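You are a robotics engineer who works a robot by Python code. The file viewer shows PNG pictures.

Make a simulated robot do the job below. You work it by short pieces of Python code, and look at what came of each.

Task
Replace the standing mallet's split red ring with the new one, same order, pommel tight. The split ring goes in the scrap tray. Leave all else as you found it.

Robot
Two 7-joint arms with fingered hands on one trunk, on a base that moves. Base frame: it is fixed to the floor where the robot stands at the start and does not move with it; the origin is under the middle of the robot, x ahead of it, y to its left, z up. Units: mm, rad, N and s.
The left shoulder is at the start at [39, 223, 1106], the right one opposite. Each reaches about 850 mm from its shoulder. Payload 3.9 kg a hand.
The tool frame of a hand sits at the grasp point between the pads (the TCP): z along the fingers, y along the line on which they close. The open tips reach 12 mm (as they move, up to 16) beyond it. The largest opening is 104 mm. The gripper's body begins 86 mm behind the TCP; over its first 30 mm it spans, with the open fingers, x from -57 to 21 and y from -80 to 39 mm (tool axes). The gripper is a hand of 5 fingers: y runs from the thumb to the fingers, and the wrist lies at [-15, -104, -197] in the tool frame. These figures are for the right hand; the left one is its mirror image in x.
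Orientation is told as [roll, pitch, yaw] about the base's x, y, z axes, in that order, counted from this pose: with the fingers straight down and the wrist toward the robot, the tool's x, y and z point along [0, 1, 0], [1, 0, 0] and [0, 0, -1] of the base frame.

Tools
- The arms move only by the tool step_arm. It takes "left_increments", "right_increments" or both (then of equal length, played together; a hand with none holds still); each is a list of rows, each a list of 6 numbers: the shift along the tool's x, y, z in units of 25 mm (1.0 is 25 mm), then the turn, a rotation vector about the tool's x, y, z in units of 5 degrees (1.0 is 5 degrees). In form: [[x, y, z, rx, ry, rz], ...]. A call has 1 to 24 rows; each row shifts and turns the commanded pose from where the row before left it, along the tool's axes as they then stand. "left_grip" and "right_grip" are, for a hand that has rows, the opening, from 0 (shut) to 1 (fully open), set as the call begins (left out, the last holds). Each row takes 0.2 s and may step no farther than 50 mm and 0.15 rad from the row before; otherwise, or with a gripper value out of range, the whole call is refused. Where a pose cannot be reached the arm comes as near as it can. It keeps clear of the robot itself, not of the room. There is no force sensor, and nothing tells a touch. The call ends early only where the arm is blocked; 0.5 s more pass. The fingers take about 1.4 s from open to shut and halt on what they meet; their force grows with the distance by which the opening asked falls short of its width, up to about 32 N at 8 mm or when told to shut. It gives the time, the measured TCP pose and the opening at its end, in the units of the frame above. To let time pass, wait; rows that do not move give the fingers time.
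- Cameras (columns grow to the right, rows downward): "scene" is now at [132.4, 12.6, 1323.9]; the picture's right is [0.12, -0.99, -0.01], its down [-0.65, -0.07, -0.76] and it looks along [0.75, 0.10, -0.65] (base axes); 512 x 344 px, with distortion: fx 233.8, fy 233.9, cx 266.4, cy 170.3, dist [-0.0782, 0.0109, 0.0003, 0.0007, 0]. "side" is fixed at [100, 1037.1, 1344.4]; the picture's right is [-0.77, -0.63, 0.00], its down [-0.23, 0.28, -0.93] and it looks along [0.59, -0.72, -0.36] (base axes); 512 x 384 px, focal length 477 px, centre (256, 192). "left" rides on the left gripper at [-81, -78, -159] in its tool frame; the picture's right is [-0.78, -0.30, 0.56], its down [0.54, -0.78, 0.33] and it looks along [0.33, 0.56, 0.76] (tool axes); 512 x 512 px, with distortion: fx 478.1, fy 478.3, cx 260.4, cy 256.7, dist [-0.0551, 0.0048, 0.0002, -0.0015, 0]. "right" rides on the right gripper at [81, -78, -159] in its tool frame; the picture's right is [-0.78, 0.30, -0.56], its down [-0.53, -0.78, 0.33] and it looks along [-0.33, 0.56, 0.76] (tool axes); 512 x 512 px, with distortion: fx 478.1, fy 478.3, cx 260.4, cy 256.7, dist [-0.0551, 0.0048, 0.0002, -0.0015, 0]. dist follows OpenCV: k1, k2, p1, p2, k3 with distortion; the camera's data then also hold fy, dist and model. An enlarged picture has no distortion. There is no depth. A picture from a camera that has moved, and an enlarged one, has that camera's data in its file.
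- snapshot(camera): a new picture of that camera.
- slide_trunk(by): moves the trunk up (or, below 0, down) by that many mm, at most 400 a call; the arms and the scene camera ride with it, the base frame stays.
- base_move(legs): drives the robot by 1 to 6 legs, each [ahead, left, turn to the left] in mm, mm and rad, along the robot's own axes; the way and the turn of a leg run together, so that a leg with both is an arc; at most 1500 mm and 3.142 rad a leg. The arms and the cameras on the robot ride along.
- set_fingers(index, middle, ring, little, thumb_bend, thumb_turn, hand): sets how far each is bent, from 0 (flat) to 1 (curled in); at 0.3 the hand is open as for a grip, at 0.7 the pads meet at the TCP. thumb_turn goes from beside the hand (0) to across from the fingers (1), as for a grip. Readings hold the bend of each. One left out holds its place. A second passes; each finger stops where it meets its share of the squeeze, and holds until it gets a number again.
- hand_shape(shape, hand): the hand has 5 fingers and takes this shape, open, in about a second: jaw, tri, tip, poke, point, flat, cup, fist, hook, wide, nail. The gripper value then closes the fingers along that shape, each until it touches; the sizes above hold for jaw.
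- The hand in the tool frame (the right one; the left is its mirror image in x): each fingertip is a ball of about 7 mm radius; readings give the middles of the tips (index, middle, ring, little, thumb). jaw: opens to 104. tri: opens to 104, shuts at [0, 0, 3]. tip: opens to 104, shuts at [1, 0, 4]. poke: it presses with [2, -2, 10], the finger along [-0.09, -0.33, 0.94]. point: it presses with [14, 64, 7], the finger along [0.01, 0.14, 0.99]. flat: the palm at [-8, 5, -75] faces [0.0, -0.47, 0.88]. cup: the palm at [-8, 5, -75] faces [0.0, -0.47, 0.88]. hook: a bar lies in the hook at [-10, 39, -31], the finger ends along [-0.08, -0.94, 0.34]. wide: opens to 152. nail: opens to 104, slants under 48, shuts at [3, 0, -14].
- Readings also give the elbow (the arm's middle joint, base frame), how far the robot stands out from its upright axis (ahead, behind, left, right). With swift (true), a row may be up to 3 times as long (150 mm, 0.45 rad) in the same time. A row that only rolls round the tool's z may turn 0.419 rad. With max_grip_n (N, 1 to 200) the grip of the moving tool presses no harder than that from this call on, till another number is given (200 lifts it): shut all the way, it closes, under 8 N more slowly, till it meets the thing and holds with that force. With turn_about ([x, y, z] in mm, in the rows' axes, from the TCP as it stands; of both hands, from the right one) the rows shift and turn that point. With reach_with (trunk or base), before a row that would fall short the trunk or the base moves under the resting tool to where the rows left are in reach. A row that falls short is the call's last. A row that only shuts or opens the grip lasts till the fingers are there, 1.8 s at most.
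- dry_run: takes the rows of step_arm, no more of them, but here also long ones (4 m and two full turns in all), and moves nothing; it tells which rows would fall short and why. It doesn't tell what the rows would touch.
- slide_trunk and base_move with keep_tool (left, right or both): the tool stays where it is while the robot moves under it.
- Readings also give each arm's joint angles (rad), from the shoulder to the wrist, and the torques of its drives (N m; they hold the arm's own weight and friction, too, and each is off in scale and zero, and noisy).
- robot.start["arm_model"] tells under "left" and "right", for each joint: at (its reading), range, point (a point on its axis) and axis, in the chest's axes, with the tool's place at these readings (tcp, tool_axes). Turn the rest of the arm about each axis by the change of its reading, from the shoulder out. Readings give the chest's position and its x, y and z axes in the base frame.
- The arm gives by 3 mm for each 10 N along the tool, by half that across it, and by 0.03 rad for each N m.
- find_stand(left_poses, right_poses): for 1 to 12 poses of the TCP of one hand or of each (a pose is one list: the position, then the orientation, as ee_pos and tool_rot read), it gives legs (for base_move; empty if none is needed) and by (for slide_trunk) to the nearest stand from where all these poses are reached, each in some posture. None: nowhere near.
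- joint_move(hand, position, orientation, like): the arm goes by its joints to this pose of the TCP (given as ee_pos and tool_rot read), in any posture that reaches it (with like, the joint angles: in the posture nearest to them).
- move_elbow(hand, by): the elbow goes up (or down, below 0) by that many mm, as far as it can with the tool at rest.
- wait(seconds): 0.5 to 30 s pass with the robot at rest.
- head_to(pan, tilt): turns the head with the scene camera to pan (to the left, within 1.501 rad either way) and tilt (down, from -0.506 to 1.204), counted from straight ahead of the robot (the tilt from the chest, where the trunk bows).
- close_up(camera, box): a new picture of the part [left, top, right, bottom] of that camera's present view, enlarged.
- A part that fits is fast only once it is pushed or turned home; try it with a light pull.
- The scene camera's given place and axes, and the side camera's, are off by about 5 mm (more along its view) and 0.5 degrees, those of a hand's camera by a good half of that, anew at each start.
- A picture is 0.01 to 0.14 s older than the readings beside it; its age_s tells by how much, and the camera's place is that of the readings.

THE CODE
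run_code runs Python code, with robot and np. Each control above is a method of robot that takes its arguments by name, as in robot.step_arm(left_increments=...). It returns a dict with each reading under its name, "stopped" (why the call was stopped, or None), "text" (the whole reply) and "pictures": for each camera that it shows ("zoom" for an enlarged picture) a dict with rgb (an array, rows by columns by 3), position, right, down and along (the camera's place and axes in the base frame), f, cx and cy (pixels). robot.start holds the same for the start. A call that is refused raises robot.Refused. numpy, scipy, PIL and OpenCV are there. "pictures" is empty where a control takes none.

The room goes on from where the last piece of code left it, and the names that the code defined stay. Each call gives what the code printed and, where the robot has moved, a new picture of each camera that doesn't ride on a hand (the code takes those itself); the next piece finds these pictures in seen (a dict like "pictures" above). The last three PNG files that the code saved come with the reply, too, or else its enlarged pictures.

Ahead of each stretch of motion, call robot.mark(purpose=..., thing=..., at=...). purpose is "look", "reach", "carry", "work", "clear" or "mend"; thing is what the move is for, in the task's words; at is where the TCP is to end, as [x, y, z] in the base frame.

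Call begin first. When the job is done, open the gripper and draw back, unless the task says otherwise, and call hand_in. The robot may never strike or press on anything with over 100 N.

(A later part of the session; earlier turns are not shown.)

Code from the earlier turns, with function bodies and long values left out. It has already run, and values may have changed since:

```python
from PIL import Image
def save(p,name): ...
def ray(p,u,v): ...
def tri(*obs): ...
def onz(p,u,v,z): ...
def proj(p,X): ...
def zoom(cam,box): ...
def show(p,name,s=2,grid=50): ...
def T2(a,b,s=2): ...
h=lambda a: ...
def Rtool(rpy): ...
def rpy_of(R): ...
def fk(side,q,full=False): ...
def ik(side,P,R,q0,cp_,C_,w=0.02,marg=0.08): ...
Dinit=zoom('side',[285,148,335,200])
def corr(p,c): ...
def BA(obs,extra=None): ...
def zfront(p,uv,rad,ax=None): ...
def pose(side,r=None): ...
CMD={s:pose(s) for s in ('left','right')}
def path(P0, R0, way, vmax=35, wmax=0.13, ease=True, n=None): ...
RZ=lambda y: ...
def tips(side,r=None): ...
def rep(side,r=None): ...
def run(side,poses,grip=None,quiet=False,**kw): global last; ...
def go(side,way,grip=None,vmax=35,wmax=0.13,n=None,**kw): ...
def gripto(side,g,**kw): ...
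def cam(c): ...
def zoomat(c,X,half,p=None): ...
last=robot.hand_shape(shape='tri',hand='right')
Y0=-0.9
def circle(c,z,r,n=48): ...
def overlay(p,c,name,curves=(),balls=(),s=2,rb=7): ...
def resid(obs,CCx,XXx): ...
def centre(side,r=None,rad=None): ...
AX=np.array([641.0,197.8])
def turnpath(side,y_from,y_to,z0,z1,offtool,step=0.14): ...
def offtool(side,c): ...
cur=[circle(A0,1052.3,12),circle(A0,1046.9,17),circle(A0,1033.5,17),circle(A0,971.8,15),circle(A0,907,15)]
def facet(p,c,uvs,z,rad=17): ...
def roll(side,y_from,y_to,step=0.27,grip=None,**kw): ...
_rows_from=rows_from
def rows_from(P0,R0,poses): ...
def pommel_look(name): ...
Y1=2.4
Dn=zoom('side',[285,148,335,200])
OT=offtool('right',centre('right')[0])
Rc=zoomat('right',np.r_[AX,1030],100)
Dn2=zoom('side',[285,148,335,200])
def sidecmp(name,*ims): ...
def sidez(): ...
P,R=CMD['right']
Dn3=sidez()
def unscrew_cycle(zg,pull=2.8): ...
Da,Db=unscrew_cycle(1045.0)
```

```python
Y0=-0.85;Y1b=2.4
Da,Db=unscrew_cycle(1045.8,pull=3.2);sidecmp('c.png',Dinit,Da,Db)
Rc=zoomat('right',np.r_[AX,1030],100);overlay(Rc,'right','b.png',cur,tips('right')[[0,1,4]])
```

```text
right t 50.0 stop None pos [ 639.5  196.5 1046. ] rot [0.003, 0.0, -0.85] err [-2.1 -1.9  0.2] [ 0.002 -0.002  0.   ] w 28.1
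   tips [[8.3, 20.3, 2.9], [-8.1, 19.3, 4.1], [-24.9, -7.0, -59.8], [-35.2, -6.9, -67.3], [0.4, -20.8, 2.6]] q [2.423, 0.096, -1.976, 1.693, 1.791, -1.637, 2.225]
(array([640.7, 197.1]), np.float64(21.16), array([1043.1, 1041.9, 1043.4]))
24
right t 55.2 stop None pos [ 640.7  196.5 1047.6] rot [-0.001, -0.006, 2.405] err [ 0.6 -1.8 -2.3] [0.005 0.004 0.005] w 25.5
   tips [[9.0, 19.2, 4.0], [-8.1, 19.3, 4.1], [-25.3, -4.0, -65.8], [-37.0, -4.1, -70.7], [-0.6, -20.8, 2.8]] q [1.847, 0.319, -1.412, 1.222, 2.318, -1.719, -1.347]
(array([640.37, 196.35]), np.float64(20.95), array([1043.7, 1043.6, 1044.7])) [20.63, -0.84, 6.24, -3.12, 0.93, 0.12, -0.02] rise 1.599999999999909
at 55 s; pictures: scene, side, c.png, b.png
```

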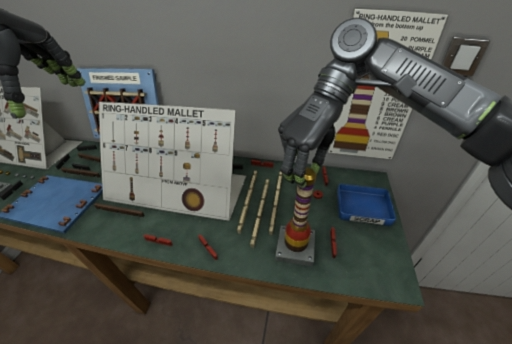

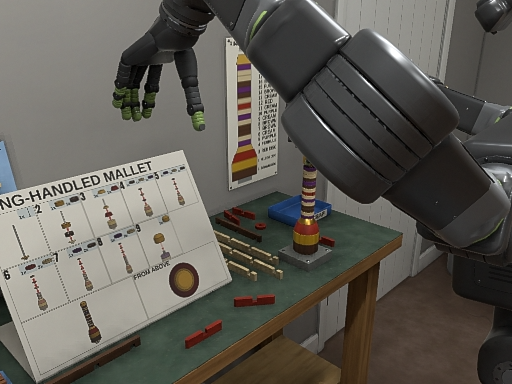

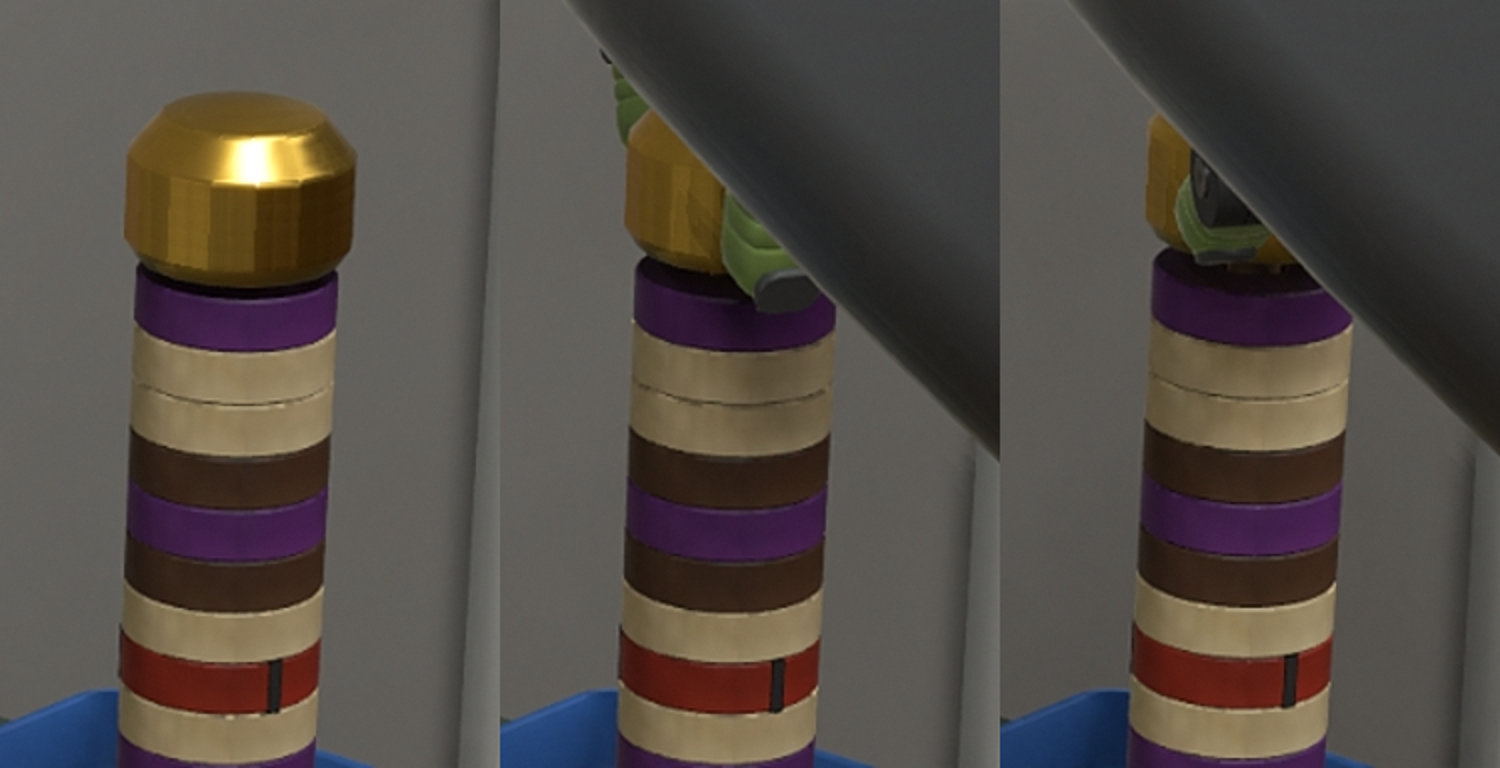

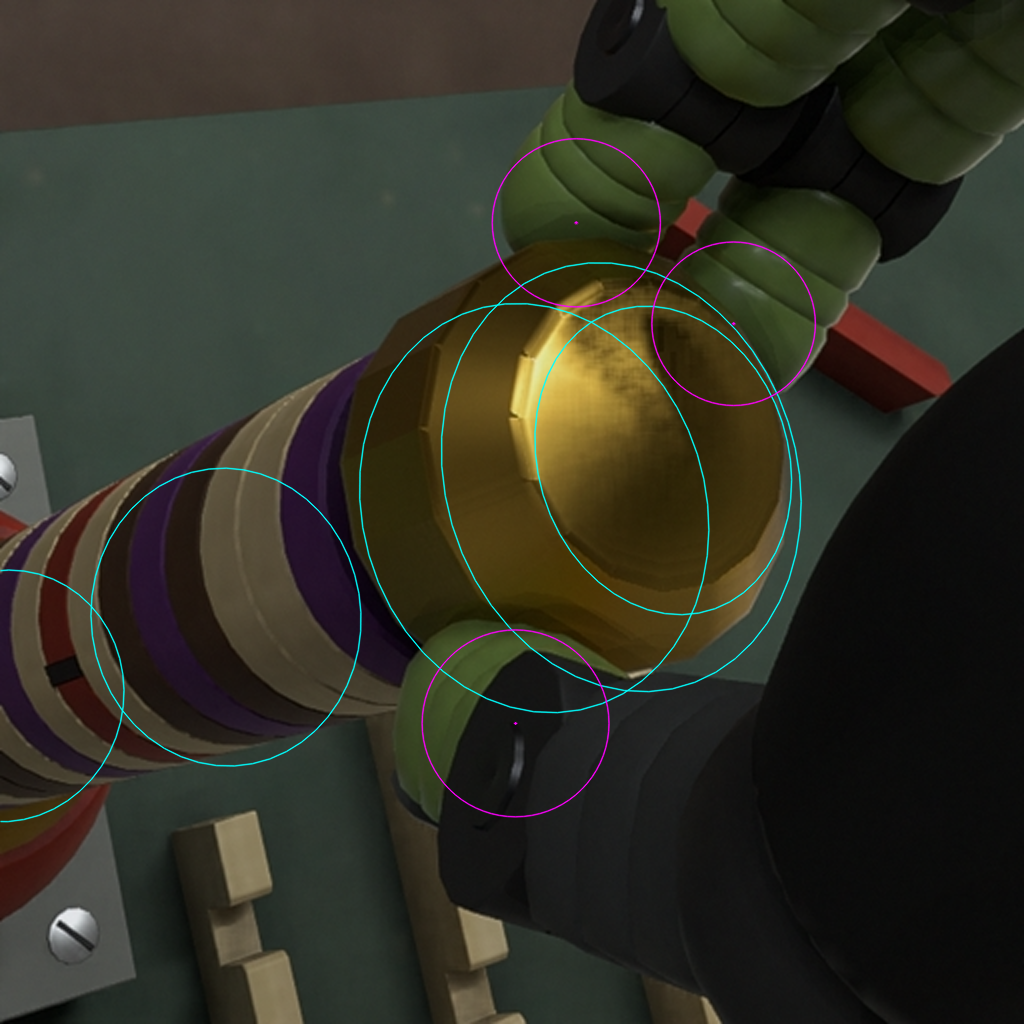

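```python
AX=np.array([641.4,198.5])
Da,Db=unscrew_cycle(1046.6,pull=3.0);sidecmp('c.png',Dinit,Da,Db)
Rc=zoomat('right',np.r_[AX,1030],100);overlay(Rc,'right','b.png',cur,tips('right')[[0,1,4]])
```

```text
right t 61.0 stop None pos [ 640.5  197.1 1045.5] rot [0.003, -0.001, -0.846] err [-1.5 -2.  -1.1] [ 0.001 -0.003  0.004] w 25.7
   tips [[9.5, 17.7, 3.6], [-8.0, 17.6, 3.5], [-25.5, -7.2, -56.0], [-36.2, -7.7, -62.2], [-0.5, -23.2, 2.7]] q [2.435, 0.091, -1.99, 1.691, 1.801, -1.621, 2.22]
(array([639.92, 199.07]), np.float64(21.38), array([1041.9, 1042. , 1042.8]))
24
right t 66.3 stop None pos [ 639.7  197.2 1048.2] rot [-0.004, -0.005, 2.405] err [-0.8 -1.8 -2.3] [0.006 0.001 0.005] w 23.4
   tips [[9.9, 19.0, 3.2], [-8.1, 17.8, 3.7], [-24.7, -3.9, -65.5], [-36.6, -6.0, -70.1], [-0.3, -22.0, 2.6]] q [1.861, 0.321, -1.415, 1.229, 2.328, -1.716, -1.342]
(array([638.86, 195.03]), np.float64(21.3), array([1045.1, 1044.6, 1045.5])) [21.62, -0.89, 7.07, -3.36, 1.27, 0.17, 0.02] rise 2.7000000000000455
at 66 s; pictures: scene, side, c.png, b.png
```

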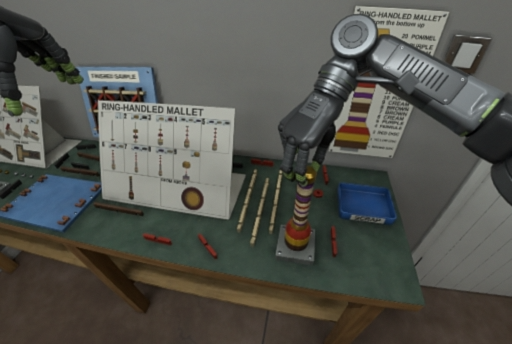

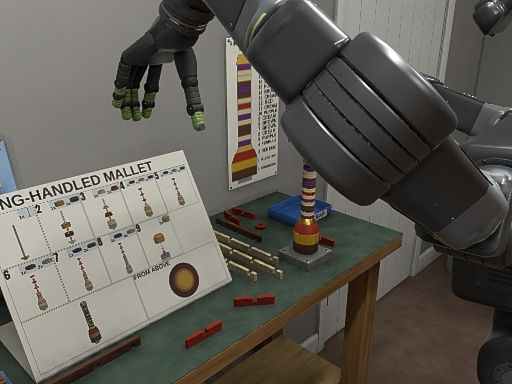

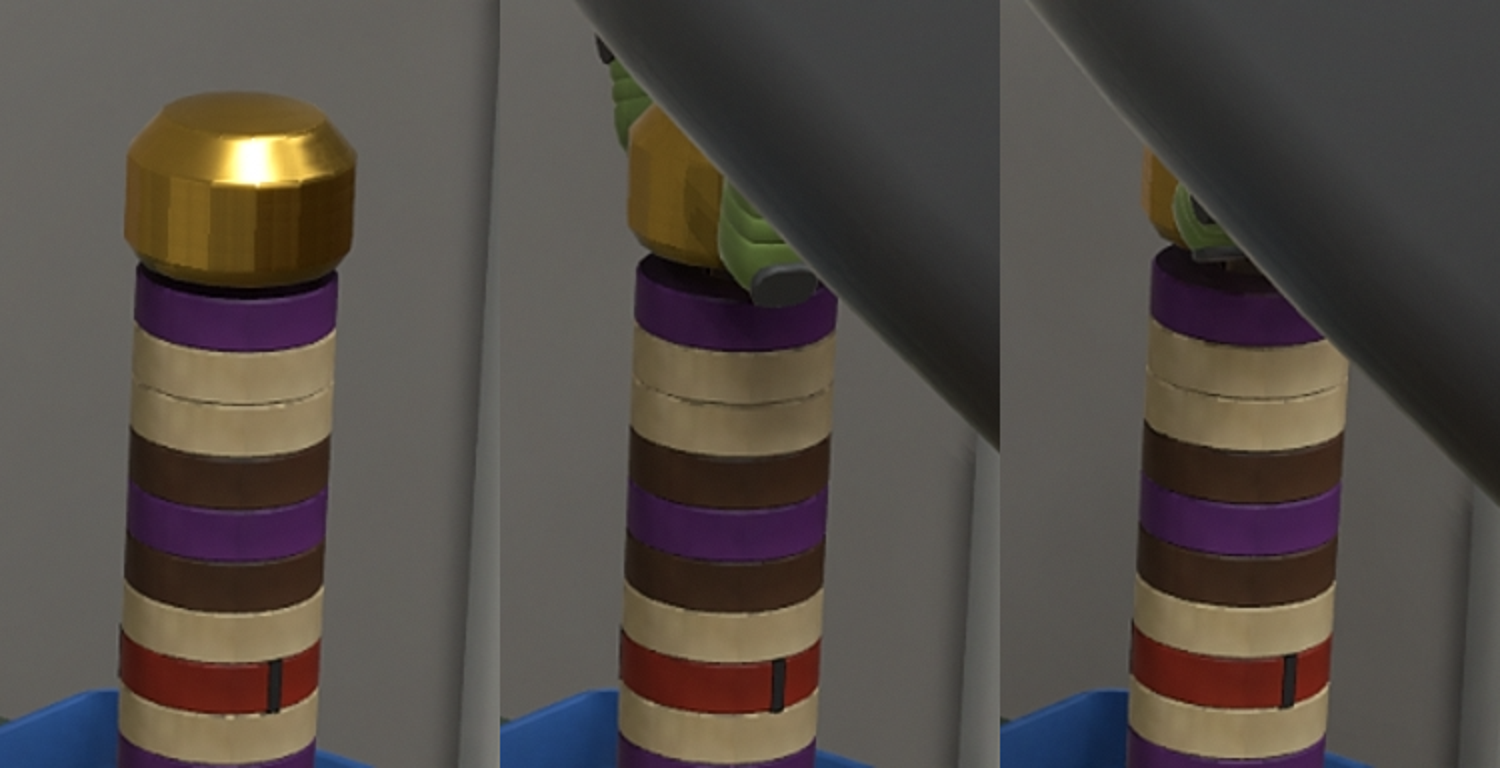

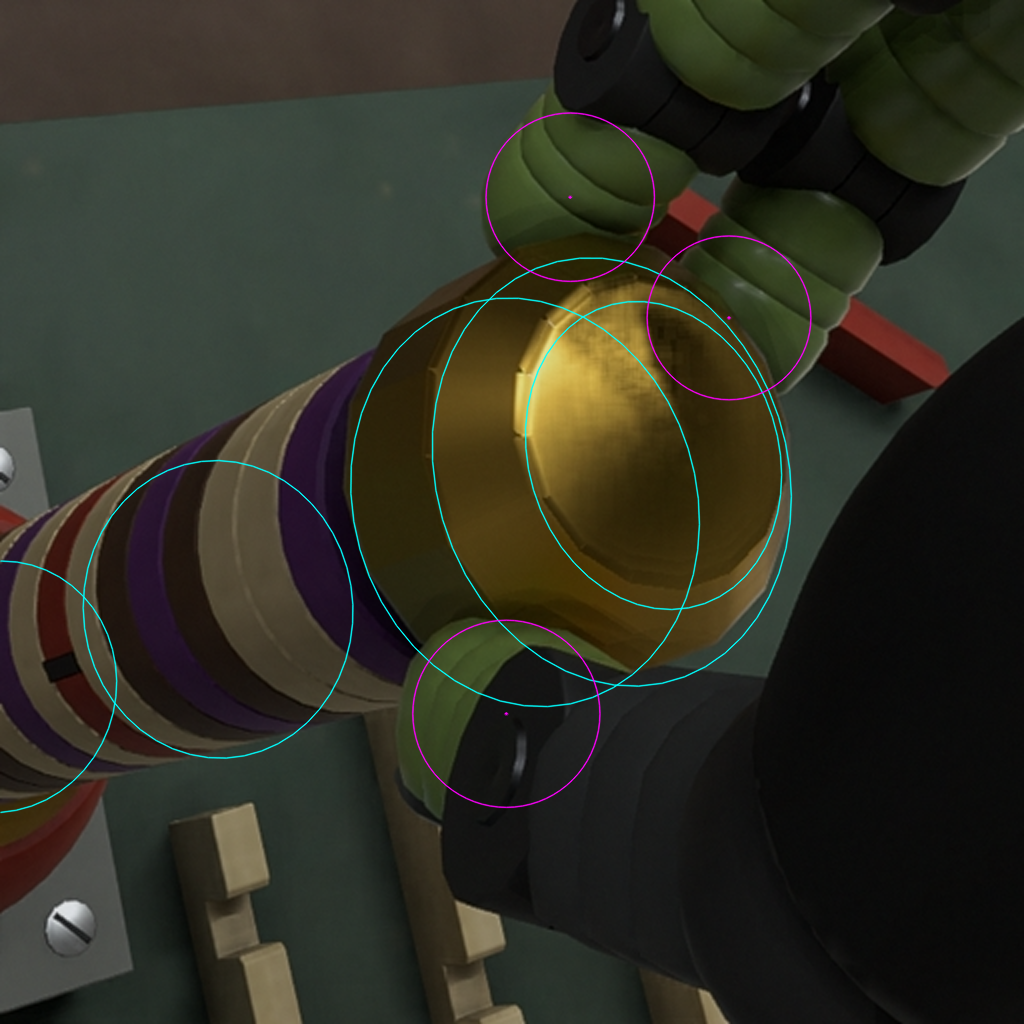

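```python
def rebase(side,d): CMD[side]=(CMD[side][0]+np.array(d,float),CMD[side][1])
rebase('right',[-0.8,-1.7,0])
Da,Db=unscrew_cycle(1047.4,pull=3.0);sidecmp('c.png',Dinit,Da,Db)
Rc=zoomat('right',np.r_[AX,1030],100);overlay(Rc,'right','b.png',cur,tips('right')[[0,1,4]])
```

```text
right t 72.5 stop None pos [ 640.2  198.4 1045.3] rot [-0.002, 0.001, -0.843] err [-1.8 -0.7 -2.1] [-0.001  0.002  0.007] w 25.4
   tips [[9.0, 19.1, 3.7], [-8.8, 19.0, 3.7], [-24.6, -6.1, -59.6], [-35.7, -8.3, -65.5], [1.2, -23.1, 2.8]] q [2.461, 0.073, -2.018, 1.684, 1.827, -1.595, 2.206]
(array([639.62, 199.36]), np.float64(22.02), array([1041.6, 1041.6, 1042.5]))
24
right t 77.7 stop None pos [ 641.3  197.7 1046. ] rot [0.001, -0.007, 2.409] err [ 0.8 -1.3 -5.3] [0.004 0.006 0.009] w 25.6
   tips [[9.0, 19.1, 3.7], [-8.8, 19.0, 3.7], [-24.7, -5.5, -64.6], [-36.6, -6.0, -70.0], [1.2, -23.1, 2.8]] q [1.859, 0.314, -1.431, 1.216, 2.332, -1.714, -1.356]
(array([641.95, 196.82]), np.float64(22.03), array([1042.4, 1042.4, 1043. ])) [20.67, -0.84, 6.48, -3.24, 0.97, 0.18, 0.01] rise 0.7000000000000455
at 78 s; pictures: scene, side, c.png, b.png
```

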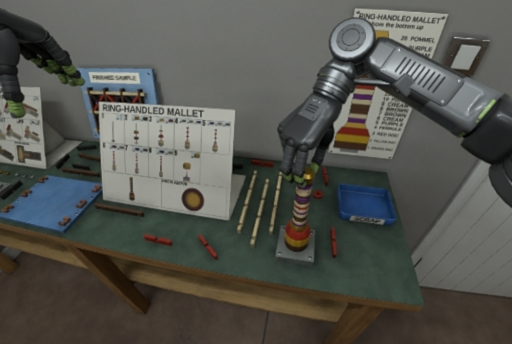

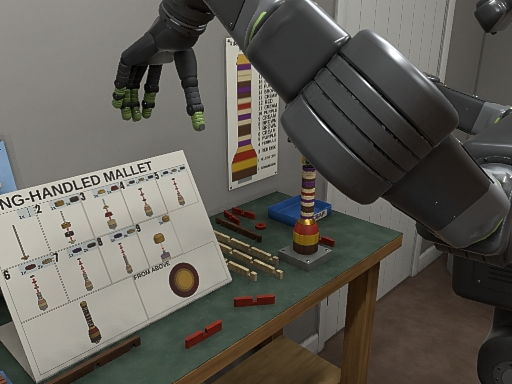

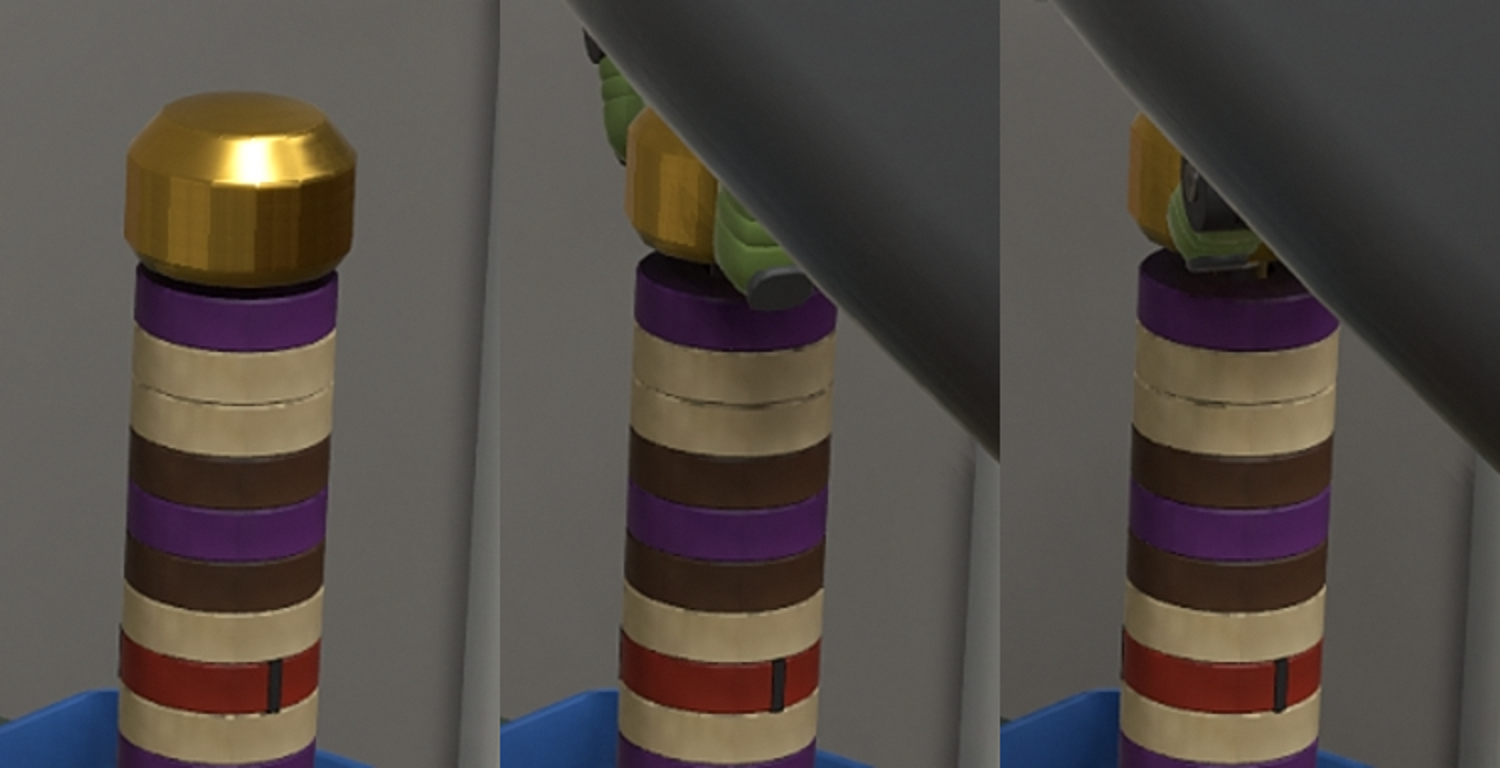

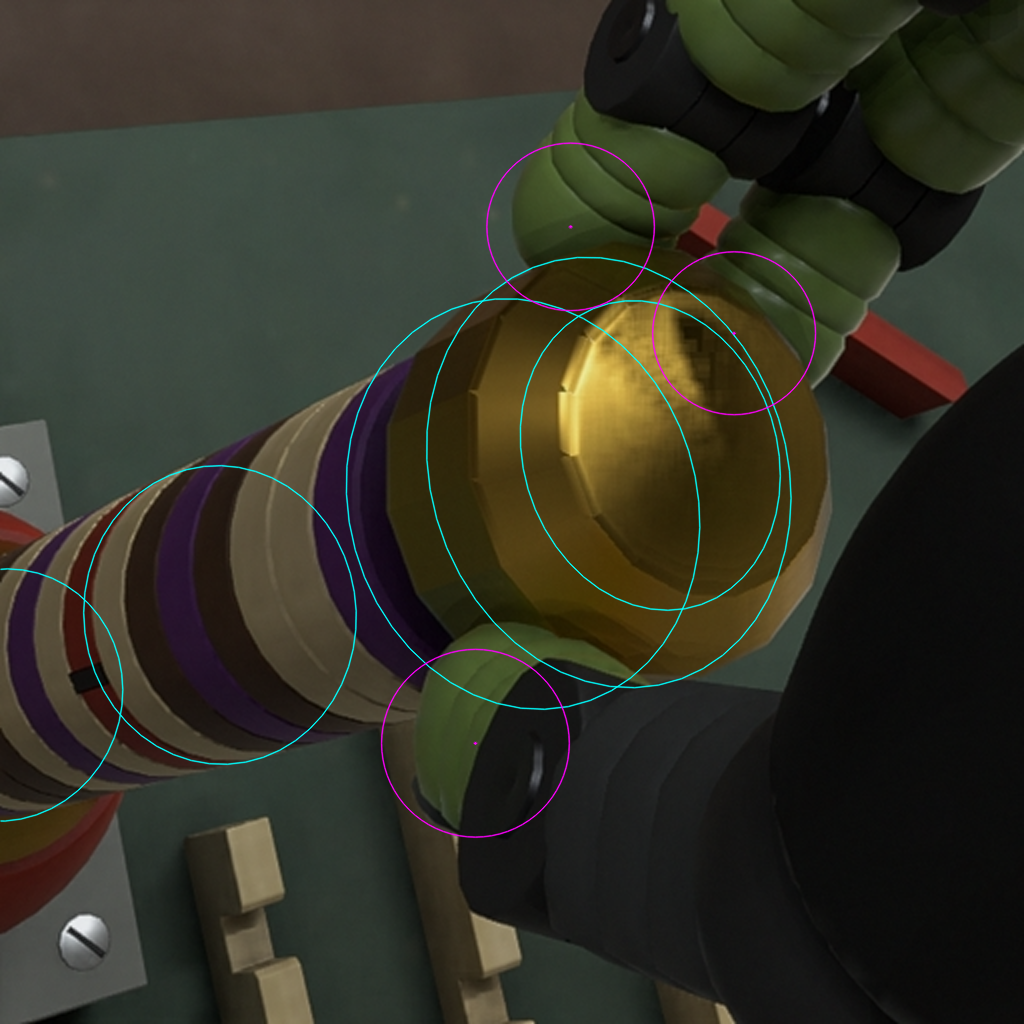

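```python
def sync(side): CMD[side]=pose(side)
def unscrew_cycle(zg,pull=2.8):
    P,R=CMD['right']
    run('right',[(P-[0,0,1.0],R)]*3,grip=0.46,quiet=True)
    sync('right');y=last['right_tool_rot'][2]
    Pg=np.r_[AX,zg]+RZ(Y0)@[0.3,1.0,0]
    P=CMD['right'][0]
    run('right',[(np.r_[AX,zg],RZ(y-0.12))],quiet=True) if False else None
    N=14;w=np.ones(N);w[0]=w[-1]=0.5;s=np.cumsum(w)/w.sum()
    ps=[(np.r_[AX,zg],RZ(y+f*(Y0-y))) for f in s]
    run('right',ps,quiet=True);D=sidez();rep('right');sync('right')
    run('right',[(Pg,RZ(Y0))]*2,grip=0,max_grip_n=8);c=centre('right');print(c)
    z0=pose('right')[0][2]
    ps=turnpath('right',Y0,Y1,zg,zg+0.9,np.array([0.3,1.0]),0.148)
    ps=[(p+[0,0,pull*np.clip((i-(len(ps)-7))/5,0,1)],r_) for i,(p,r_) in enumerate(ps)]
    run('right',ps);print(centre('right'),last['right_joint torques'],'rise',pose('right')[0][2]-z0)
    return D,sidez()
Da,Db=unscrew_cycle(1047.5,pull=3.0);sidecmp('c.png',Dinit,Da,Db)
Rc=zoomat('right',np.r_[AX,1030],100);overlay(Rc,'right','b.png',cur,tips('right')[[0,1,4]])
```

```text
right t 82.2 stop None pos [ 641.9  196.2 1048. ] rot [0.005, -0.003, -0.854] err [ 0.5 -2.3  0.5] [ 0.001 -0.006 -0.004] w 47.6
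   tips [[8.3, 31.3, 4.1], [-8.8, 31.2, 4.1], [-24.8, -7.0, -54.6], [-36.3, -8.2, -62.3], [0.3, -31.8, 3.5]] q [2.475, 0.068, -2.035, 1.679, 1.84, -1.583, 2.204]
right t 83.0 stop None pos [ 643.1  199.8 1047.8] rot [0.004, -0.003, -0.848] err [0.8 1.9 0.3] [ 0.    -0.005  0.002] w 32.4
   tips [[7.4, 21.6, 3.5], [-8.9, 21.1, 3.7], [-24.8, -7.0, -54.6], [-36.3, -8.2, -62.3], [-0.7, -24.6, 2.7]] q [2.471, 0.063, -2.035, 1.674, 1.838, -1.583, 2.203]
(array([642.47, 200.43]), np.float64(23.71), array([1044.4, 1044.1, 1045. ]))
right t 88.2 stop None pos [ 641.5  201.1 1048.8] rot [0.004, -0.001, 2.405] err [ 1.   2.1 -2.6] [-0.002  0.003  0.005] w 26.0
   tips [[8.9, 16.2, 4.3], [-8.3, 18.4, 4.6], [-25.0, -5.2, -65.9], [-36.8, -6.4, -70.2], [-0.8, -23.8, 2.8]] q [1.861, 0.304, -1.438, 1.204, 2.33, -1.712, -1.354]
(array([644.66, 201.19]), np.float64(21.56), array([1044.6, 1044.2, 1046. ])) [21.22, -0.84, 5.91, -3.37, 0.74, 0.28, -0.06] rise 1.0
at 88 s; pictures: scene, side, c.png, b.png
```

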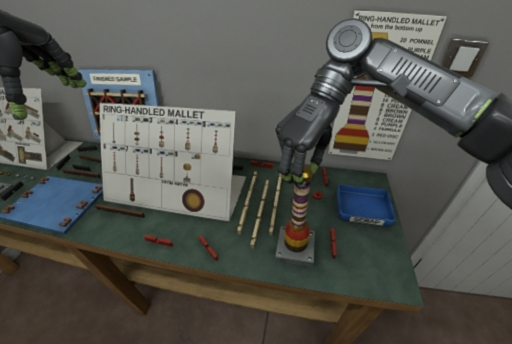

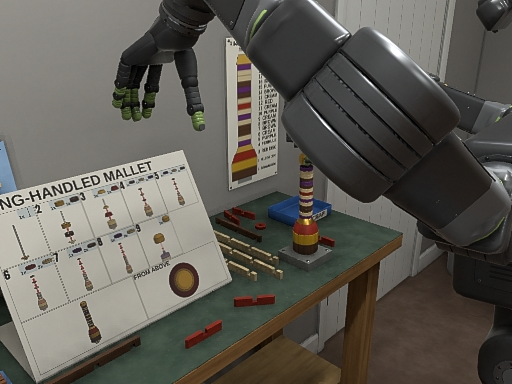

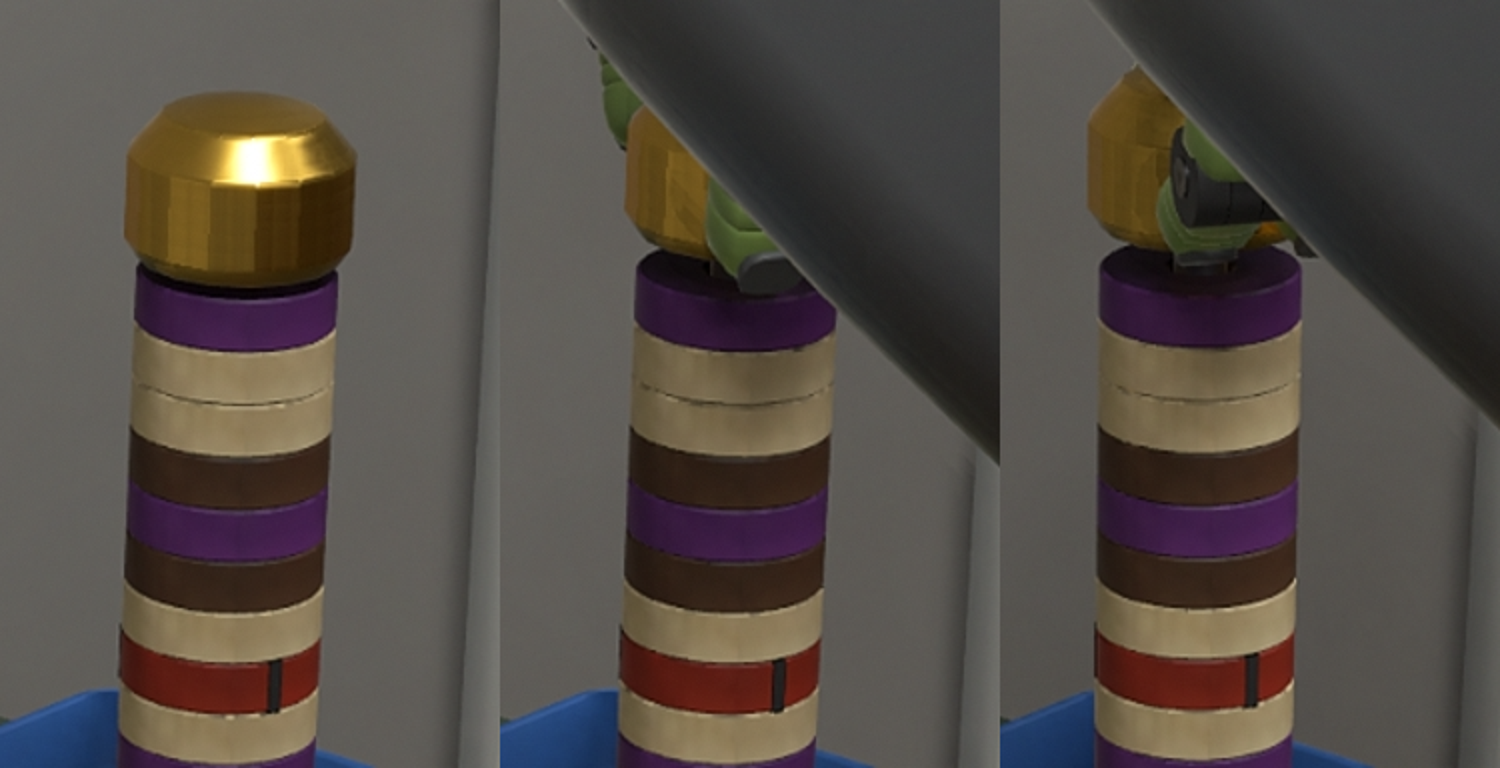

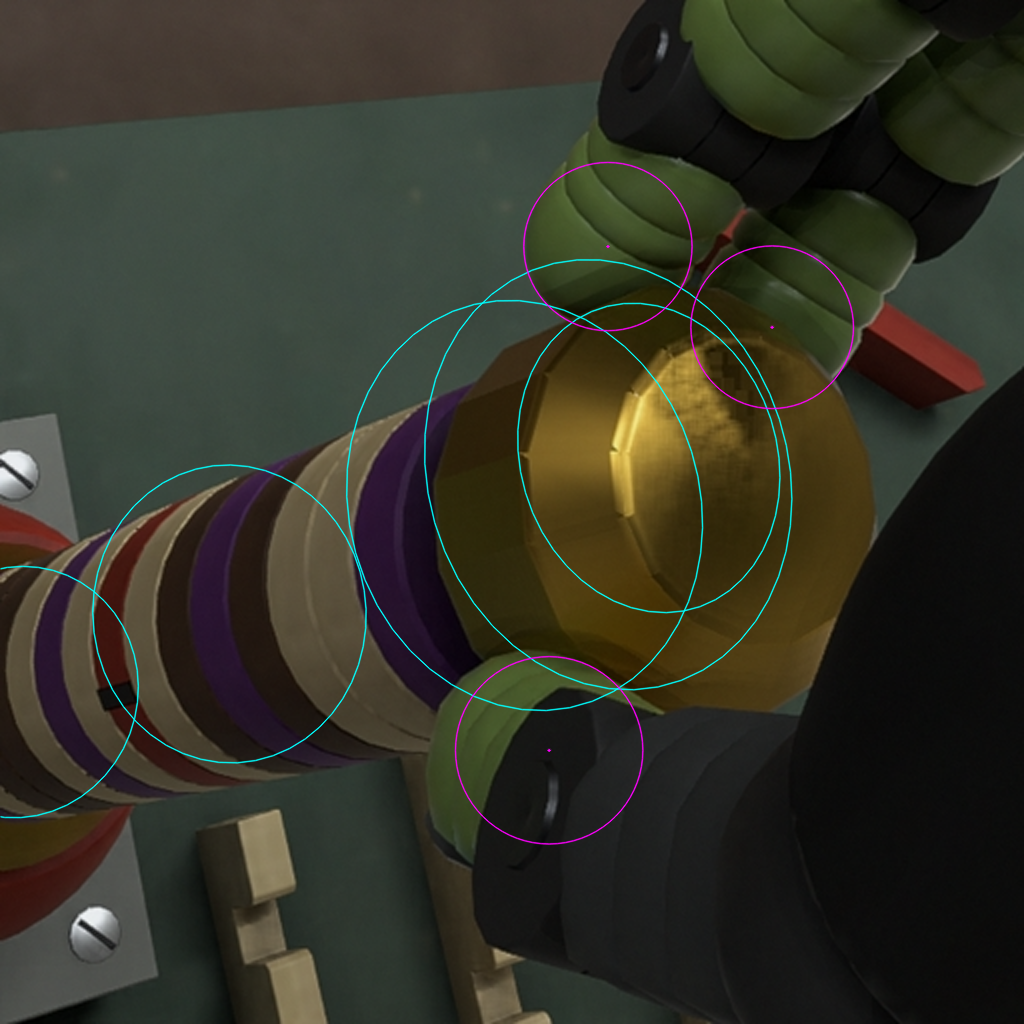

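```python
print(last['robot x, y, heading'],last['chest position'],last['chest axes'])
def unscrew_cycle(zg,pull=2.8):
    Pg=np.r_[AX,zg]+RZ(Y0)@[0.3,1.0,0]
    run('right',[(np.r_[AX,zg+0.5],RZ(Y1))]*3,grip=0.46,quiet=True)
    N=14;w=np.ones(N);w[0]=w[-1]=0.5;s=np.cumsum(w)/w.sum()
    ps=[(np.r_[AX,zg+0.5],RZ(Y1+f*(Y0-Y1))) for f in s]
    run('right',ps+[(Pg,RZ(Y0))],quiet=True);D=sidez();rep('right')
    gripto('right',0,max_grip_n=8);c=centre('right');print(c)
    z0=pose('right')[0][2]
    ps=turnpath('right',Y0,Y1,zg,zg+0.9,np.array([0.3,1.0]),0.148)
    ps=[(p+[0,0,pull*np.clip((i-(len(ps)-7))/5,0,1)],r_) for i,(p,r_) in enumerate(ps)]
    run('right',ps);print(centre('right'),last['right_joint torques'],'rise',pose('right')[0][2]-z0)
    return D,sidez()
rebase('right',[0.9,2.2,0.3])
Da,Db=unscrew_cycle(1048.2,pull=3.0);sidecmp('c.png',Dinit,Da,Db)
Rc=zoomat('right',np.r_[AX,1030],100);overlay(Rc,'right','b.png',cur,tips('right')[[0,1,4]])
print(last['robot x, y, heading'],last['chest position'],last['chest axes'])
```

```text
[187.4, 221.6, -0.002] [185.4, 223.8, 1113.3] [[0.9952, -0.0052, -0.098], [0.0051, 1.0, -0.0016], [0.098, 0.0011, 0.9952]]
right t 92.8 stop None pos [ 642.   196.2 1046.6] rot [0.001, 0.003, -0.845] err [-0.3 -1.7 -1.6] [0.003 0.001 0.005] w 48.4
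   tips [[9.2, 30.8, 3.6], [-8.3, 31.4, 4.3], [-24.9, -7.2, -54.6], [-36.1, -8.3, -61.9], [0.5, -31.9, 3.3]] q [2.489, 0.063, -2.059, 1.684, 1.855, -1.555, 2.194]
right t 94.3 stop None pos [ 642.2  196.6 1046.7] rot [0.0, 0.001, -0.842] err [-0.1 -1.3 -1.5] [0.001 0.001 0.008] w 26.1
   tips [[9.5, 16.4, 3.6], [-9.1, 17.1, 4.3], [-24.2, -7.3, -55.9], [-36.1, -8.3, -61.9], [0.2, -25.5, 3.6]] q [2.489, 0.063, -2.058, 1.684, 1.855, -1.555, 2.192]
(array([639.55, 198.73]), np.float64(22.16), array([1043.1, 1042.4, 1043.1]))
right t 99.5 stop None pos [ 640.4  196.5 1048.7] rot [-0.003, -0.002, 2.41] err [-0.1 -2.5 -3.4] [ 0.004 -0.001  0.01 ] w 26.1
   tips [[9.4, 15.9, 4.5], [-8.2, 17.8, 3.9], [-24.5, -4.7, -65.4], [-37.6, -5.7, -70.5], [-2.6, -25.4, 3.2]] q [1.89, 0.318, -1.461, 1.216, 2.358, -1.705, -1.363]
(array([643.91, 195.48]), np.float64(22.12), array([1044.2, 1044.9, 1045.5])) [19.31, -0.89, 5.68, -3.48, 0.6, 0.16, -0.03] rise 2.0
[187.4, 221.6, -0.002] [186.5, 223.4, 1107.1] [[0.9946, -0.0053, -0.104], [0.0051, 1.0, -0.0017], [0.104, 0.0012, 0.9946]]
at 100 s; pictures: scene, side, c.png, b.png
```

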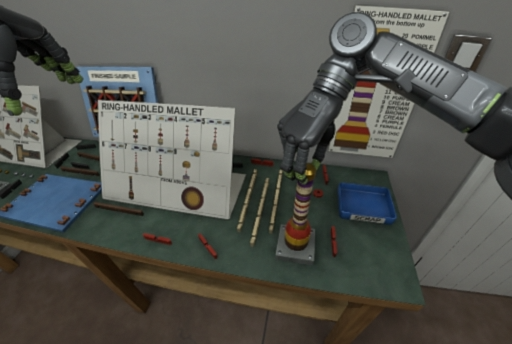

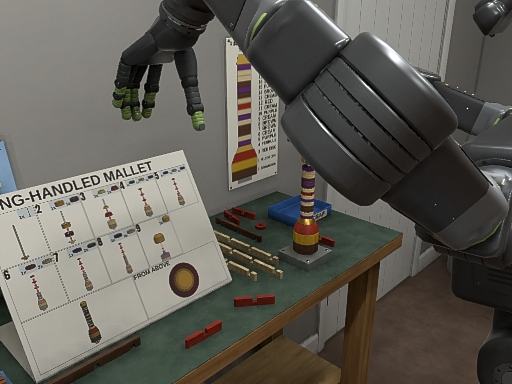

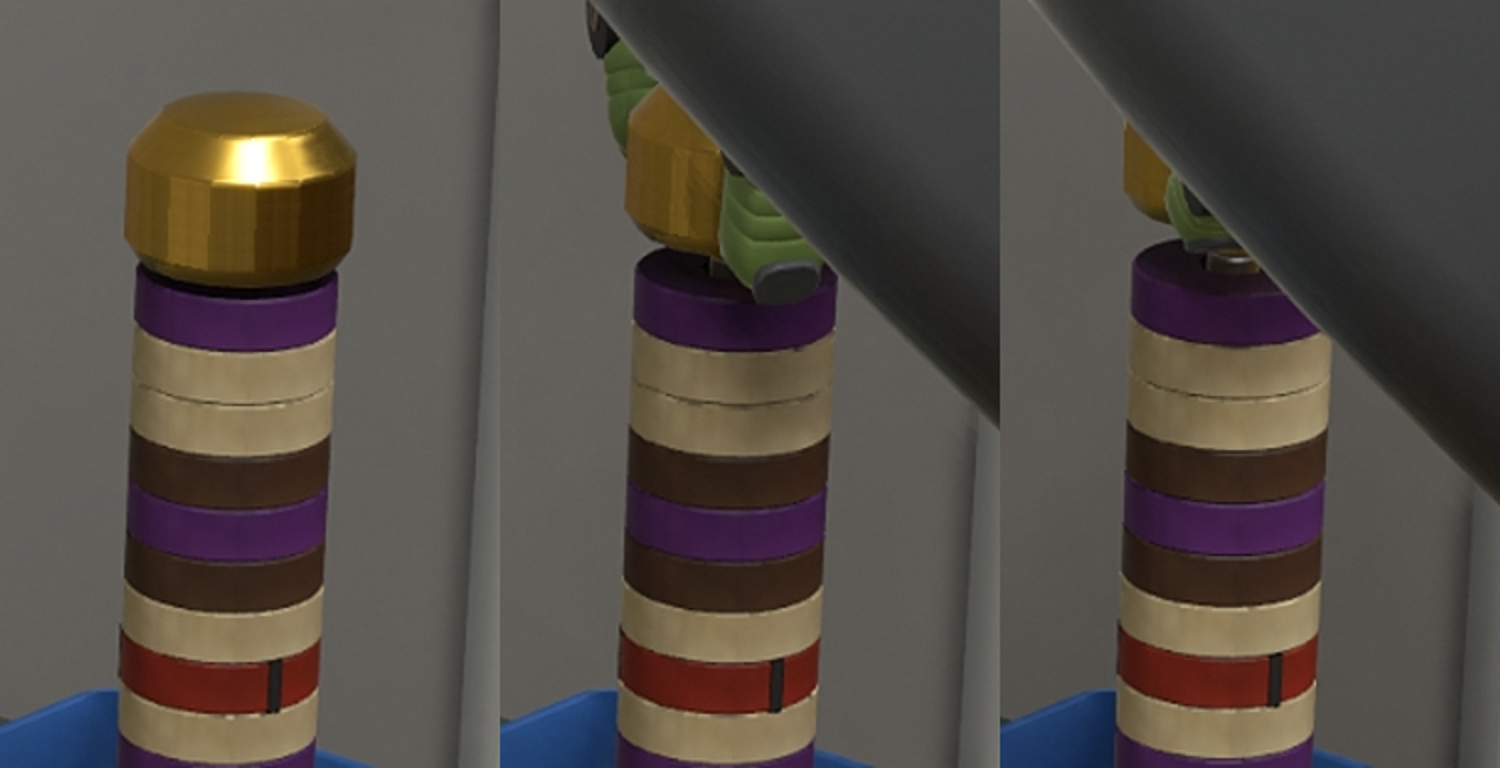

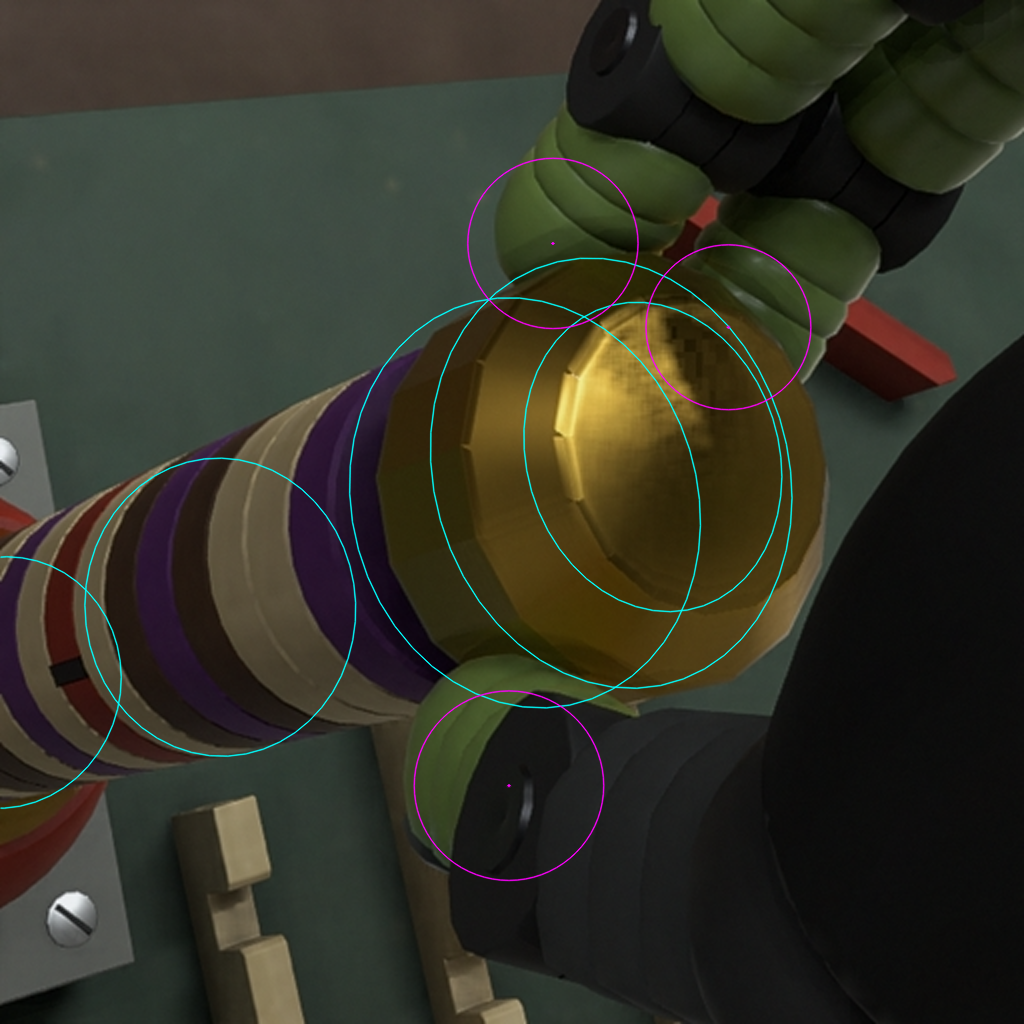

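```python
P,R=CMD['right'];run('right',[(P+[0,0.5,1.3],R),(P+[0,1,2.5],R),(P+[0,1,2.5],R)])
Dn3=sidez();sidecmp('c.png',Dinit,Db,Dn3);print(last['right_joint torques'])
```

```text
right t 100.3 stop None pos [ 640.5  196.4 1052.3] rot [-0.002, -0.002, 2.407] err [ 0.  -3.6 -2.3] [0.003 0.    0.007] w 25.0
   tips [[8.8, 17.0, 3.7], [-8.2, 17.8, 3.9], [-24.5, -4.7, -65.4], [-37.6, -5.7, -70.5], [-0.2, -25.3, 3.3]] q [1.894, 0.314, -1.457, 1.21, 2.36, -1.712, -1.36]
[20.08, -1.0, 5.51, -3.39, 0.69, 0.15, 0.05]
at 100 s; pictures: scene, side, c.png
```

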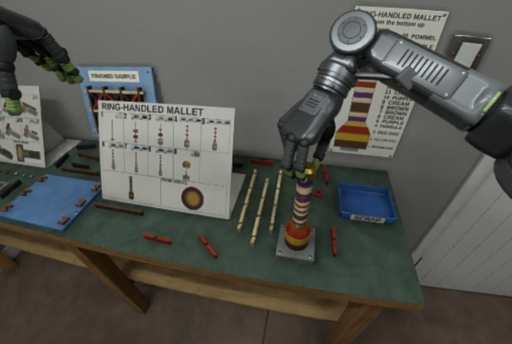

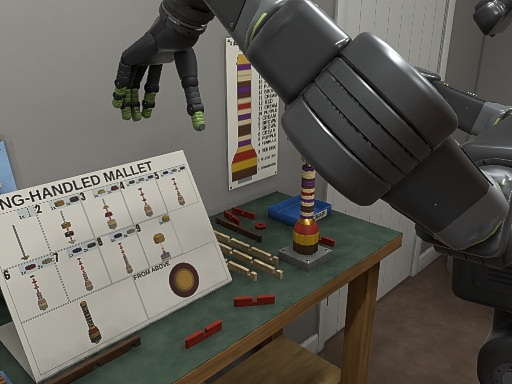

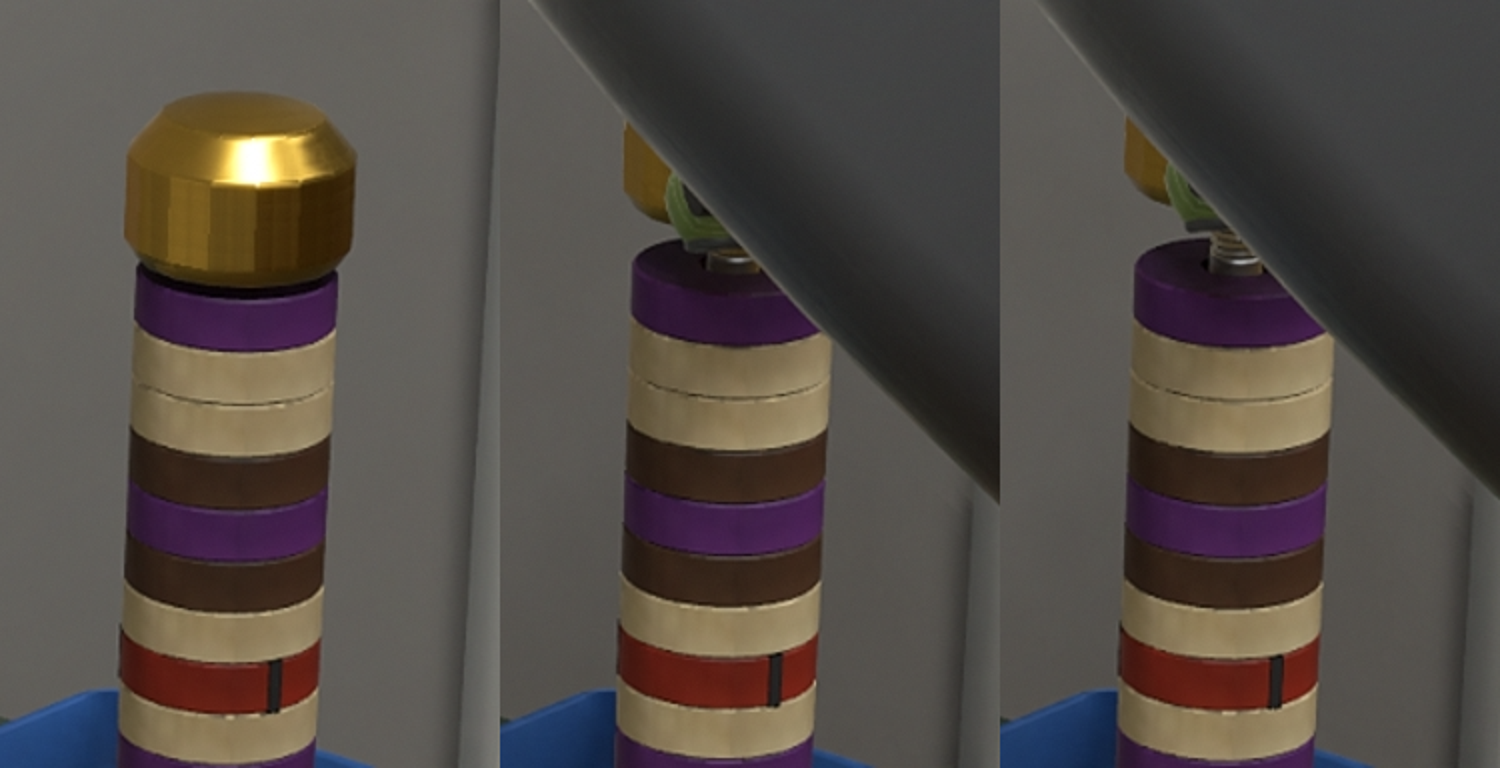

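```python
robot.mark(purpose='carry',thing='pommel (set aside on the bench)',at=[615,30,816])
P,R=CMD['right'];run('right',[(P+[0,1,dz],R) for dz in (2,5,9,14,21,30,36)])
Dn3=sidez();sidecmp('c.png',Dinit,Dn3);print(last['right_joint torques'])
Sr=zoomat('scene',np.r_[AX,1050],45);overlay(Sr,'scene','a.png',[],[])
Rr=zoomat('right',np.r_[AX,1055],130);overlay(Rr,'right','b.png',[],[])
```

```text
right t 102.2 stop None pos [ 640.   197.5 1088.2] rot [0.0, -0.002, 2.407] err [-0.5 -3.5 -2.4] [0.001 0.001 0.007] w 24.0
   tips [[8.8, 17.0, 3.7], [-8.6, 15.8, 4.2], [-24.5, -4.7, -65.4], [-37.6, -5.7, -70.5], [-0.6, -25.0, 3.5]] q [1.941, 0.284, -1.417, 1.145, 2.381, -1.778, -1.333]
[20.28, -0.17, 5.37, -2.84, 0.8, 0.24, 0.05]
at 102 s; pictures: scene, side, c.png, a.png, b.png
```

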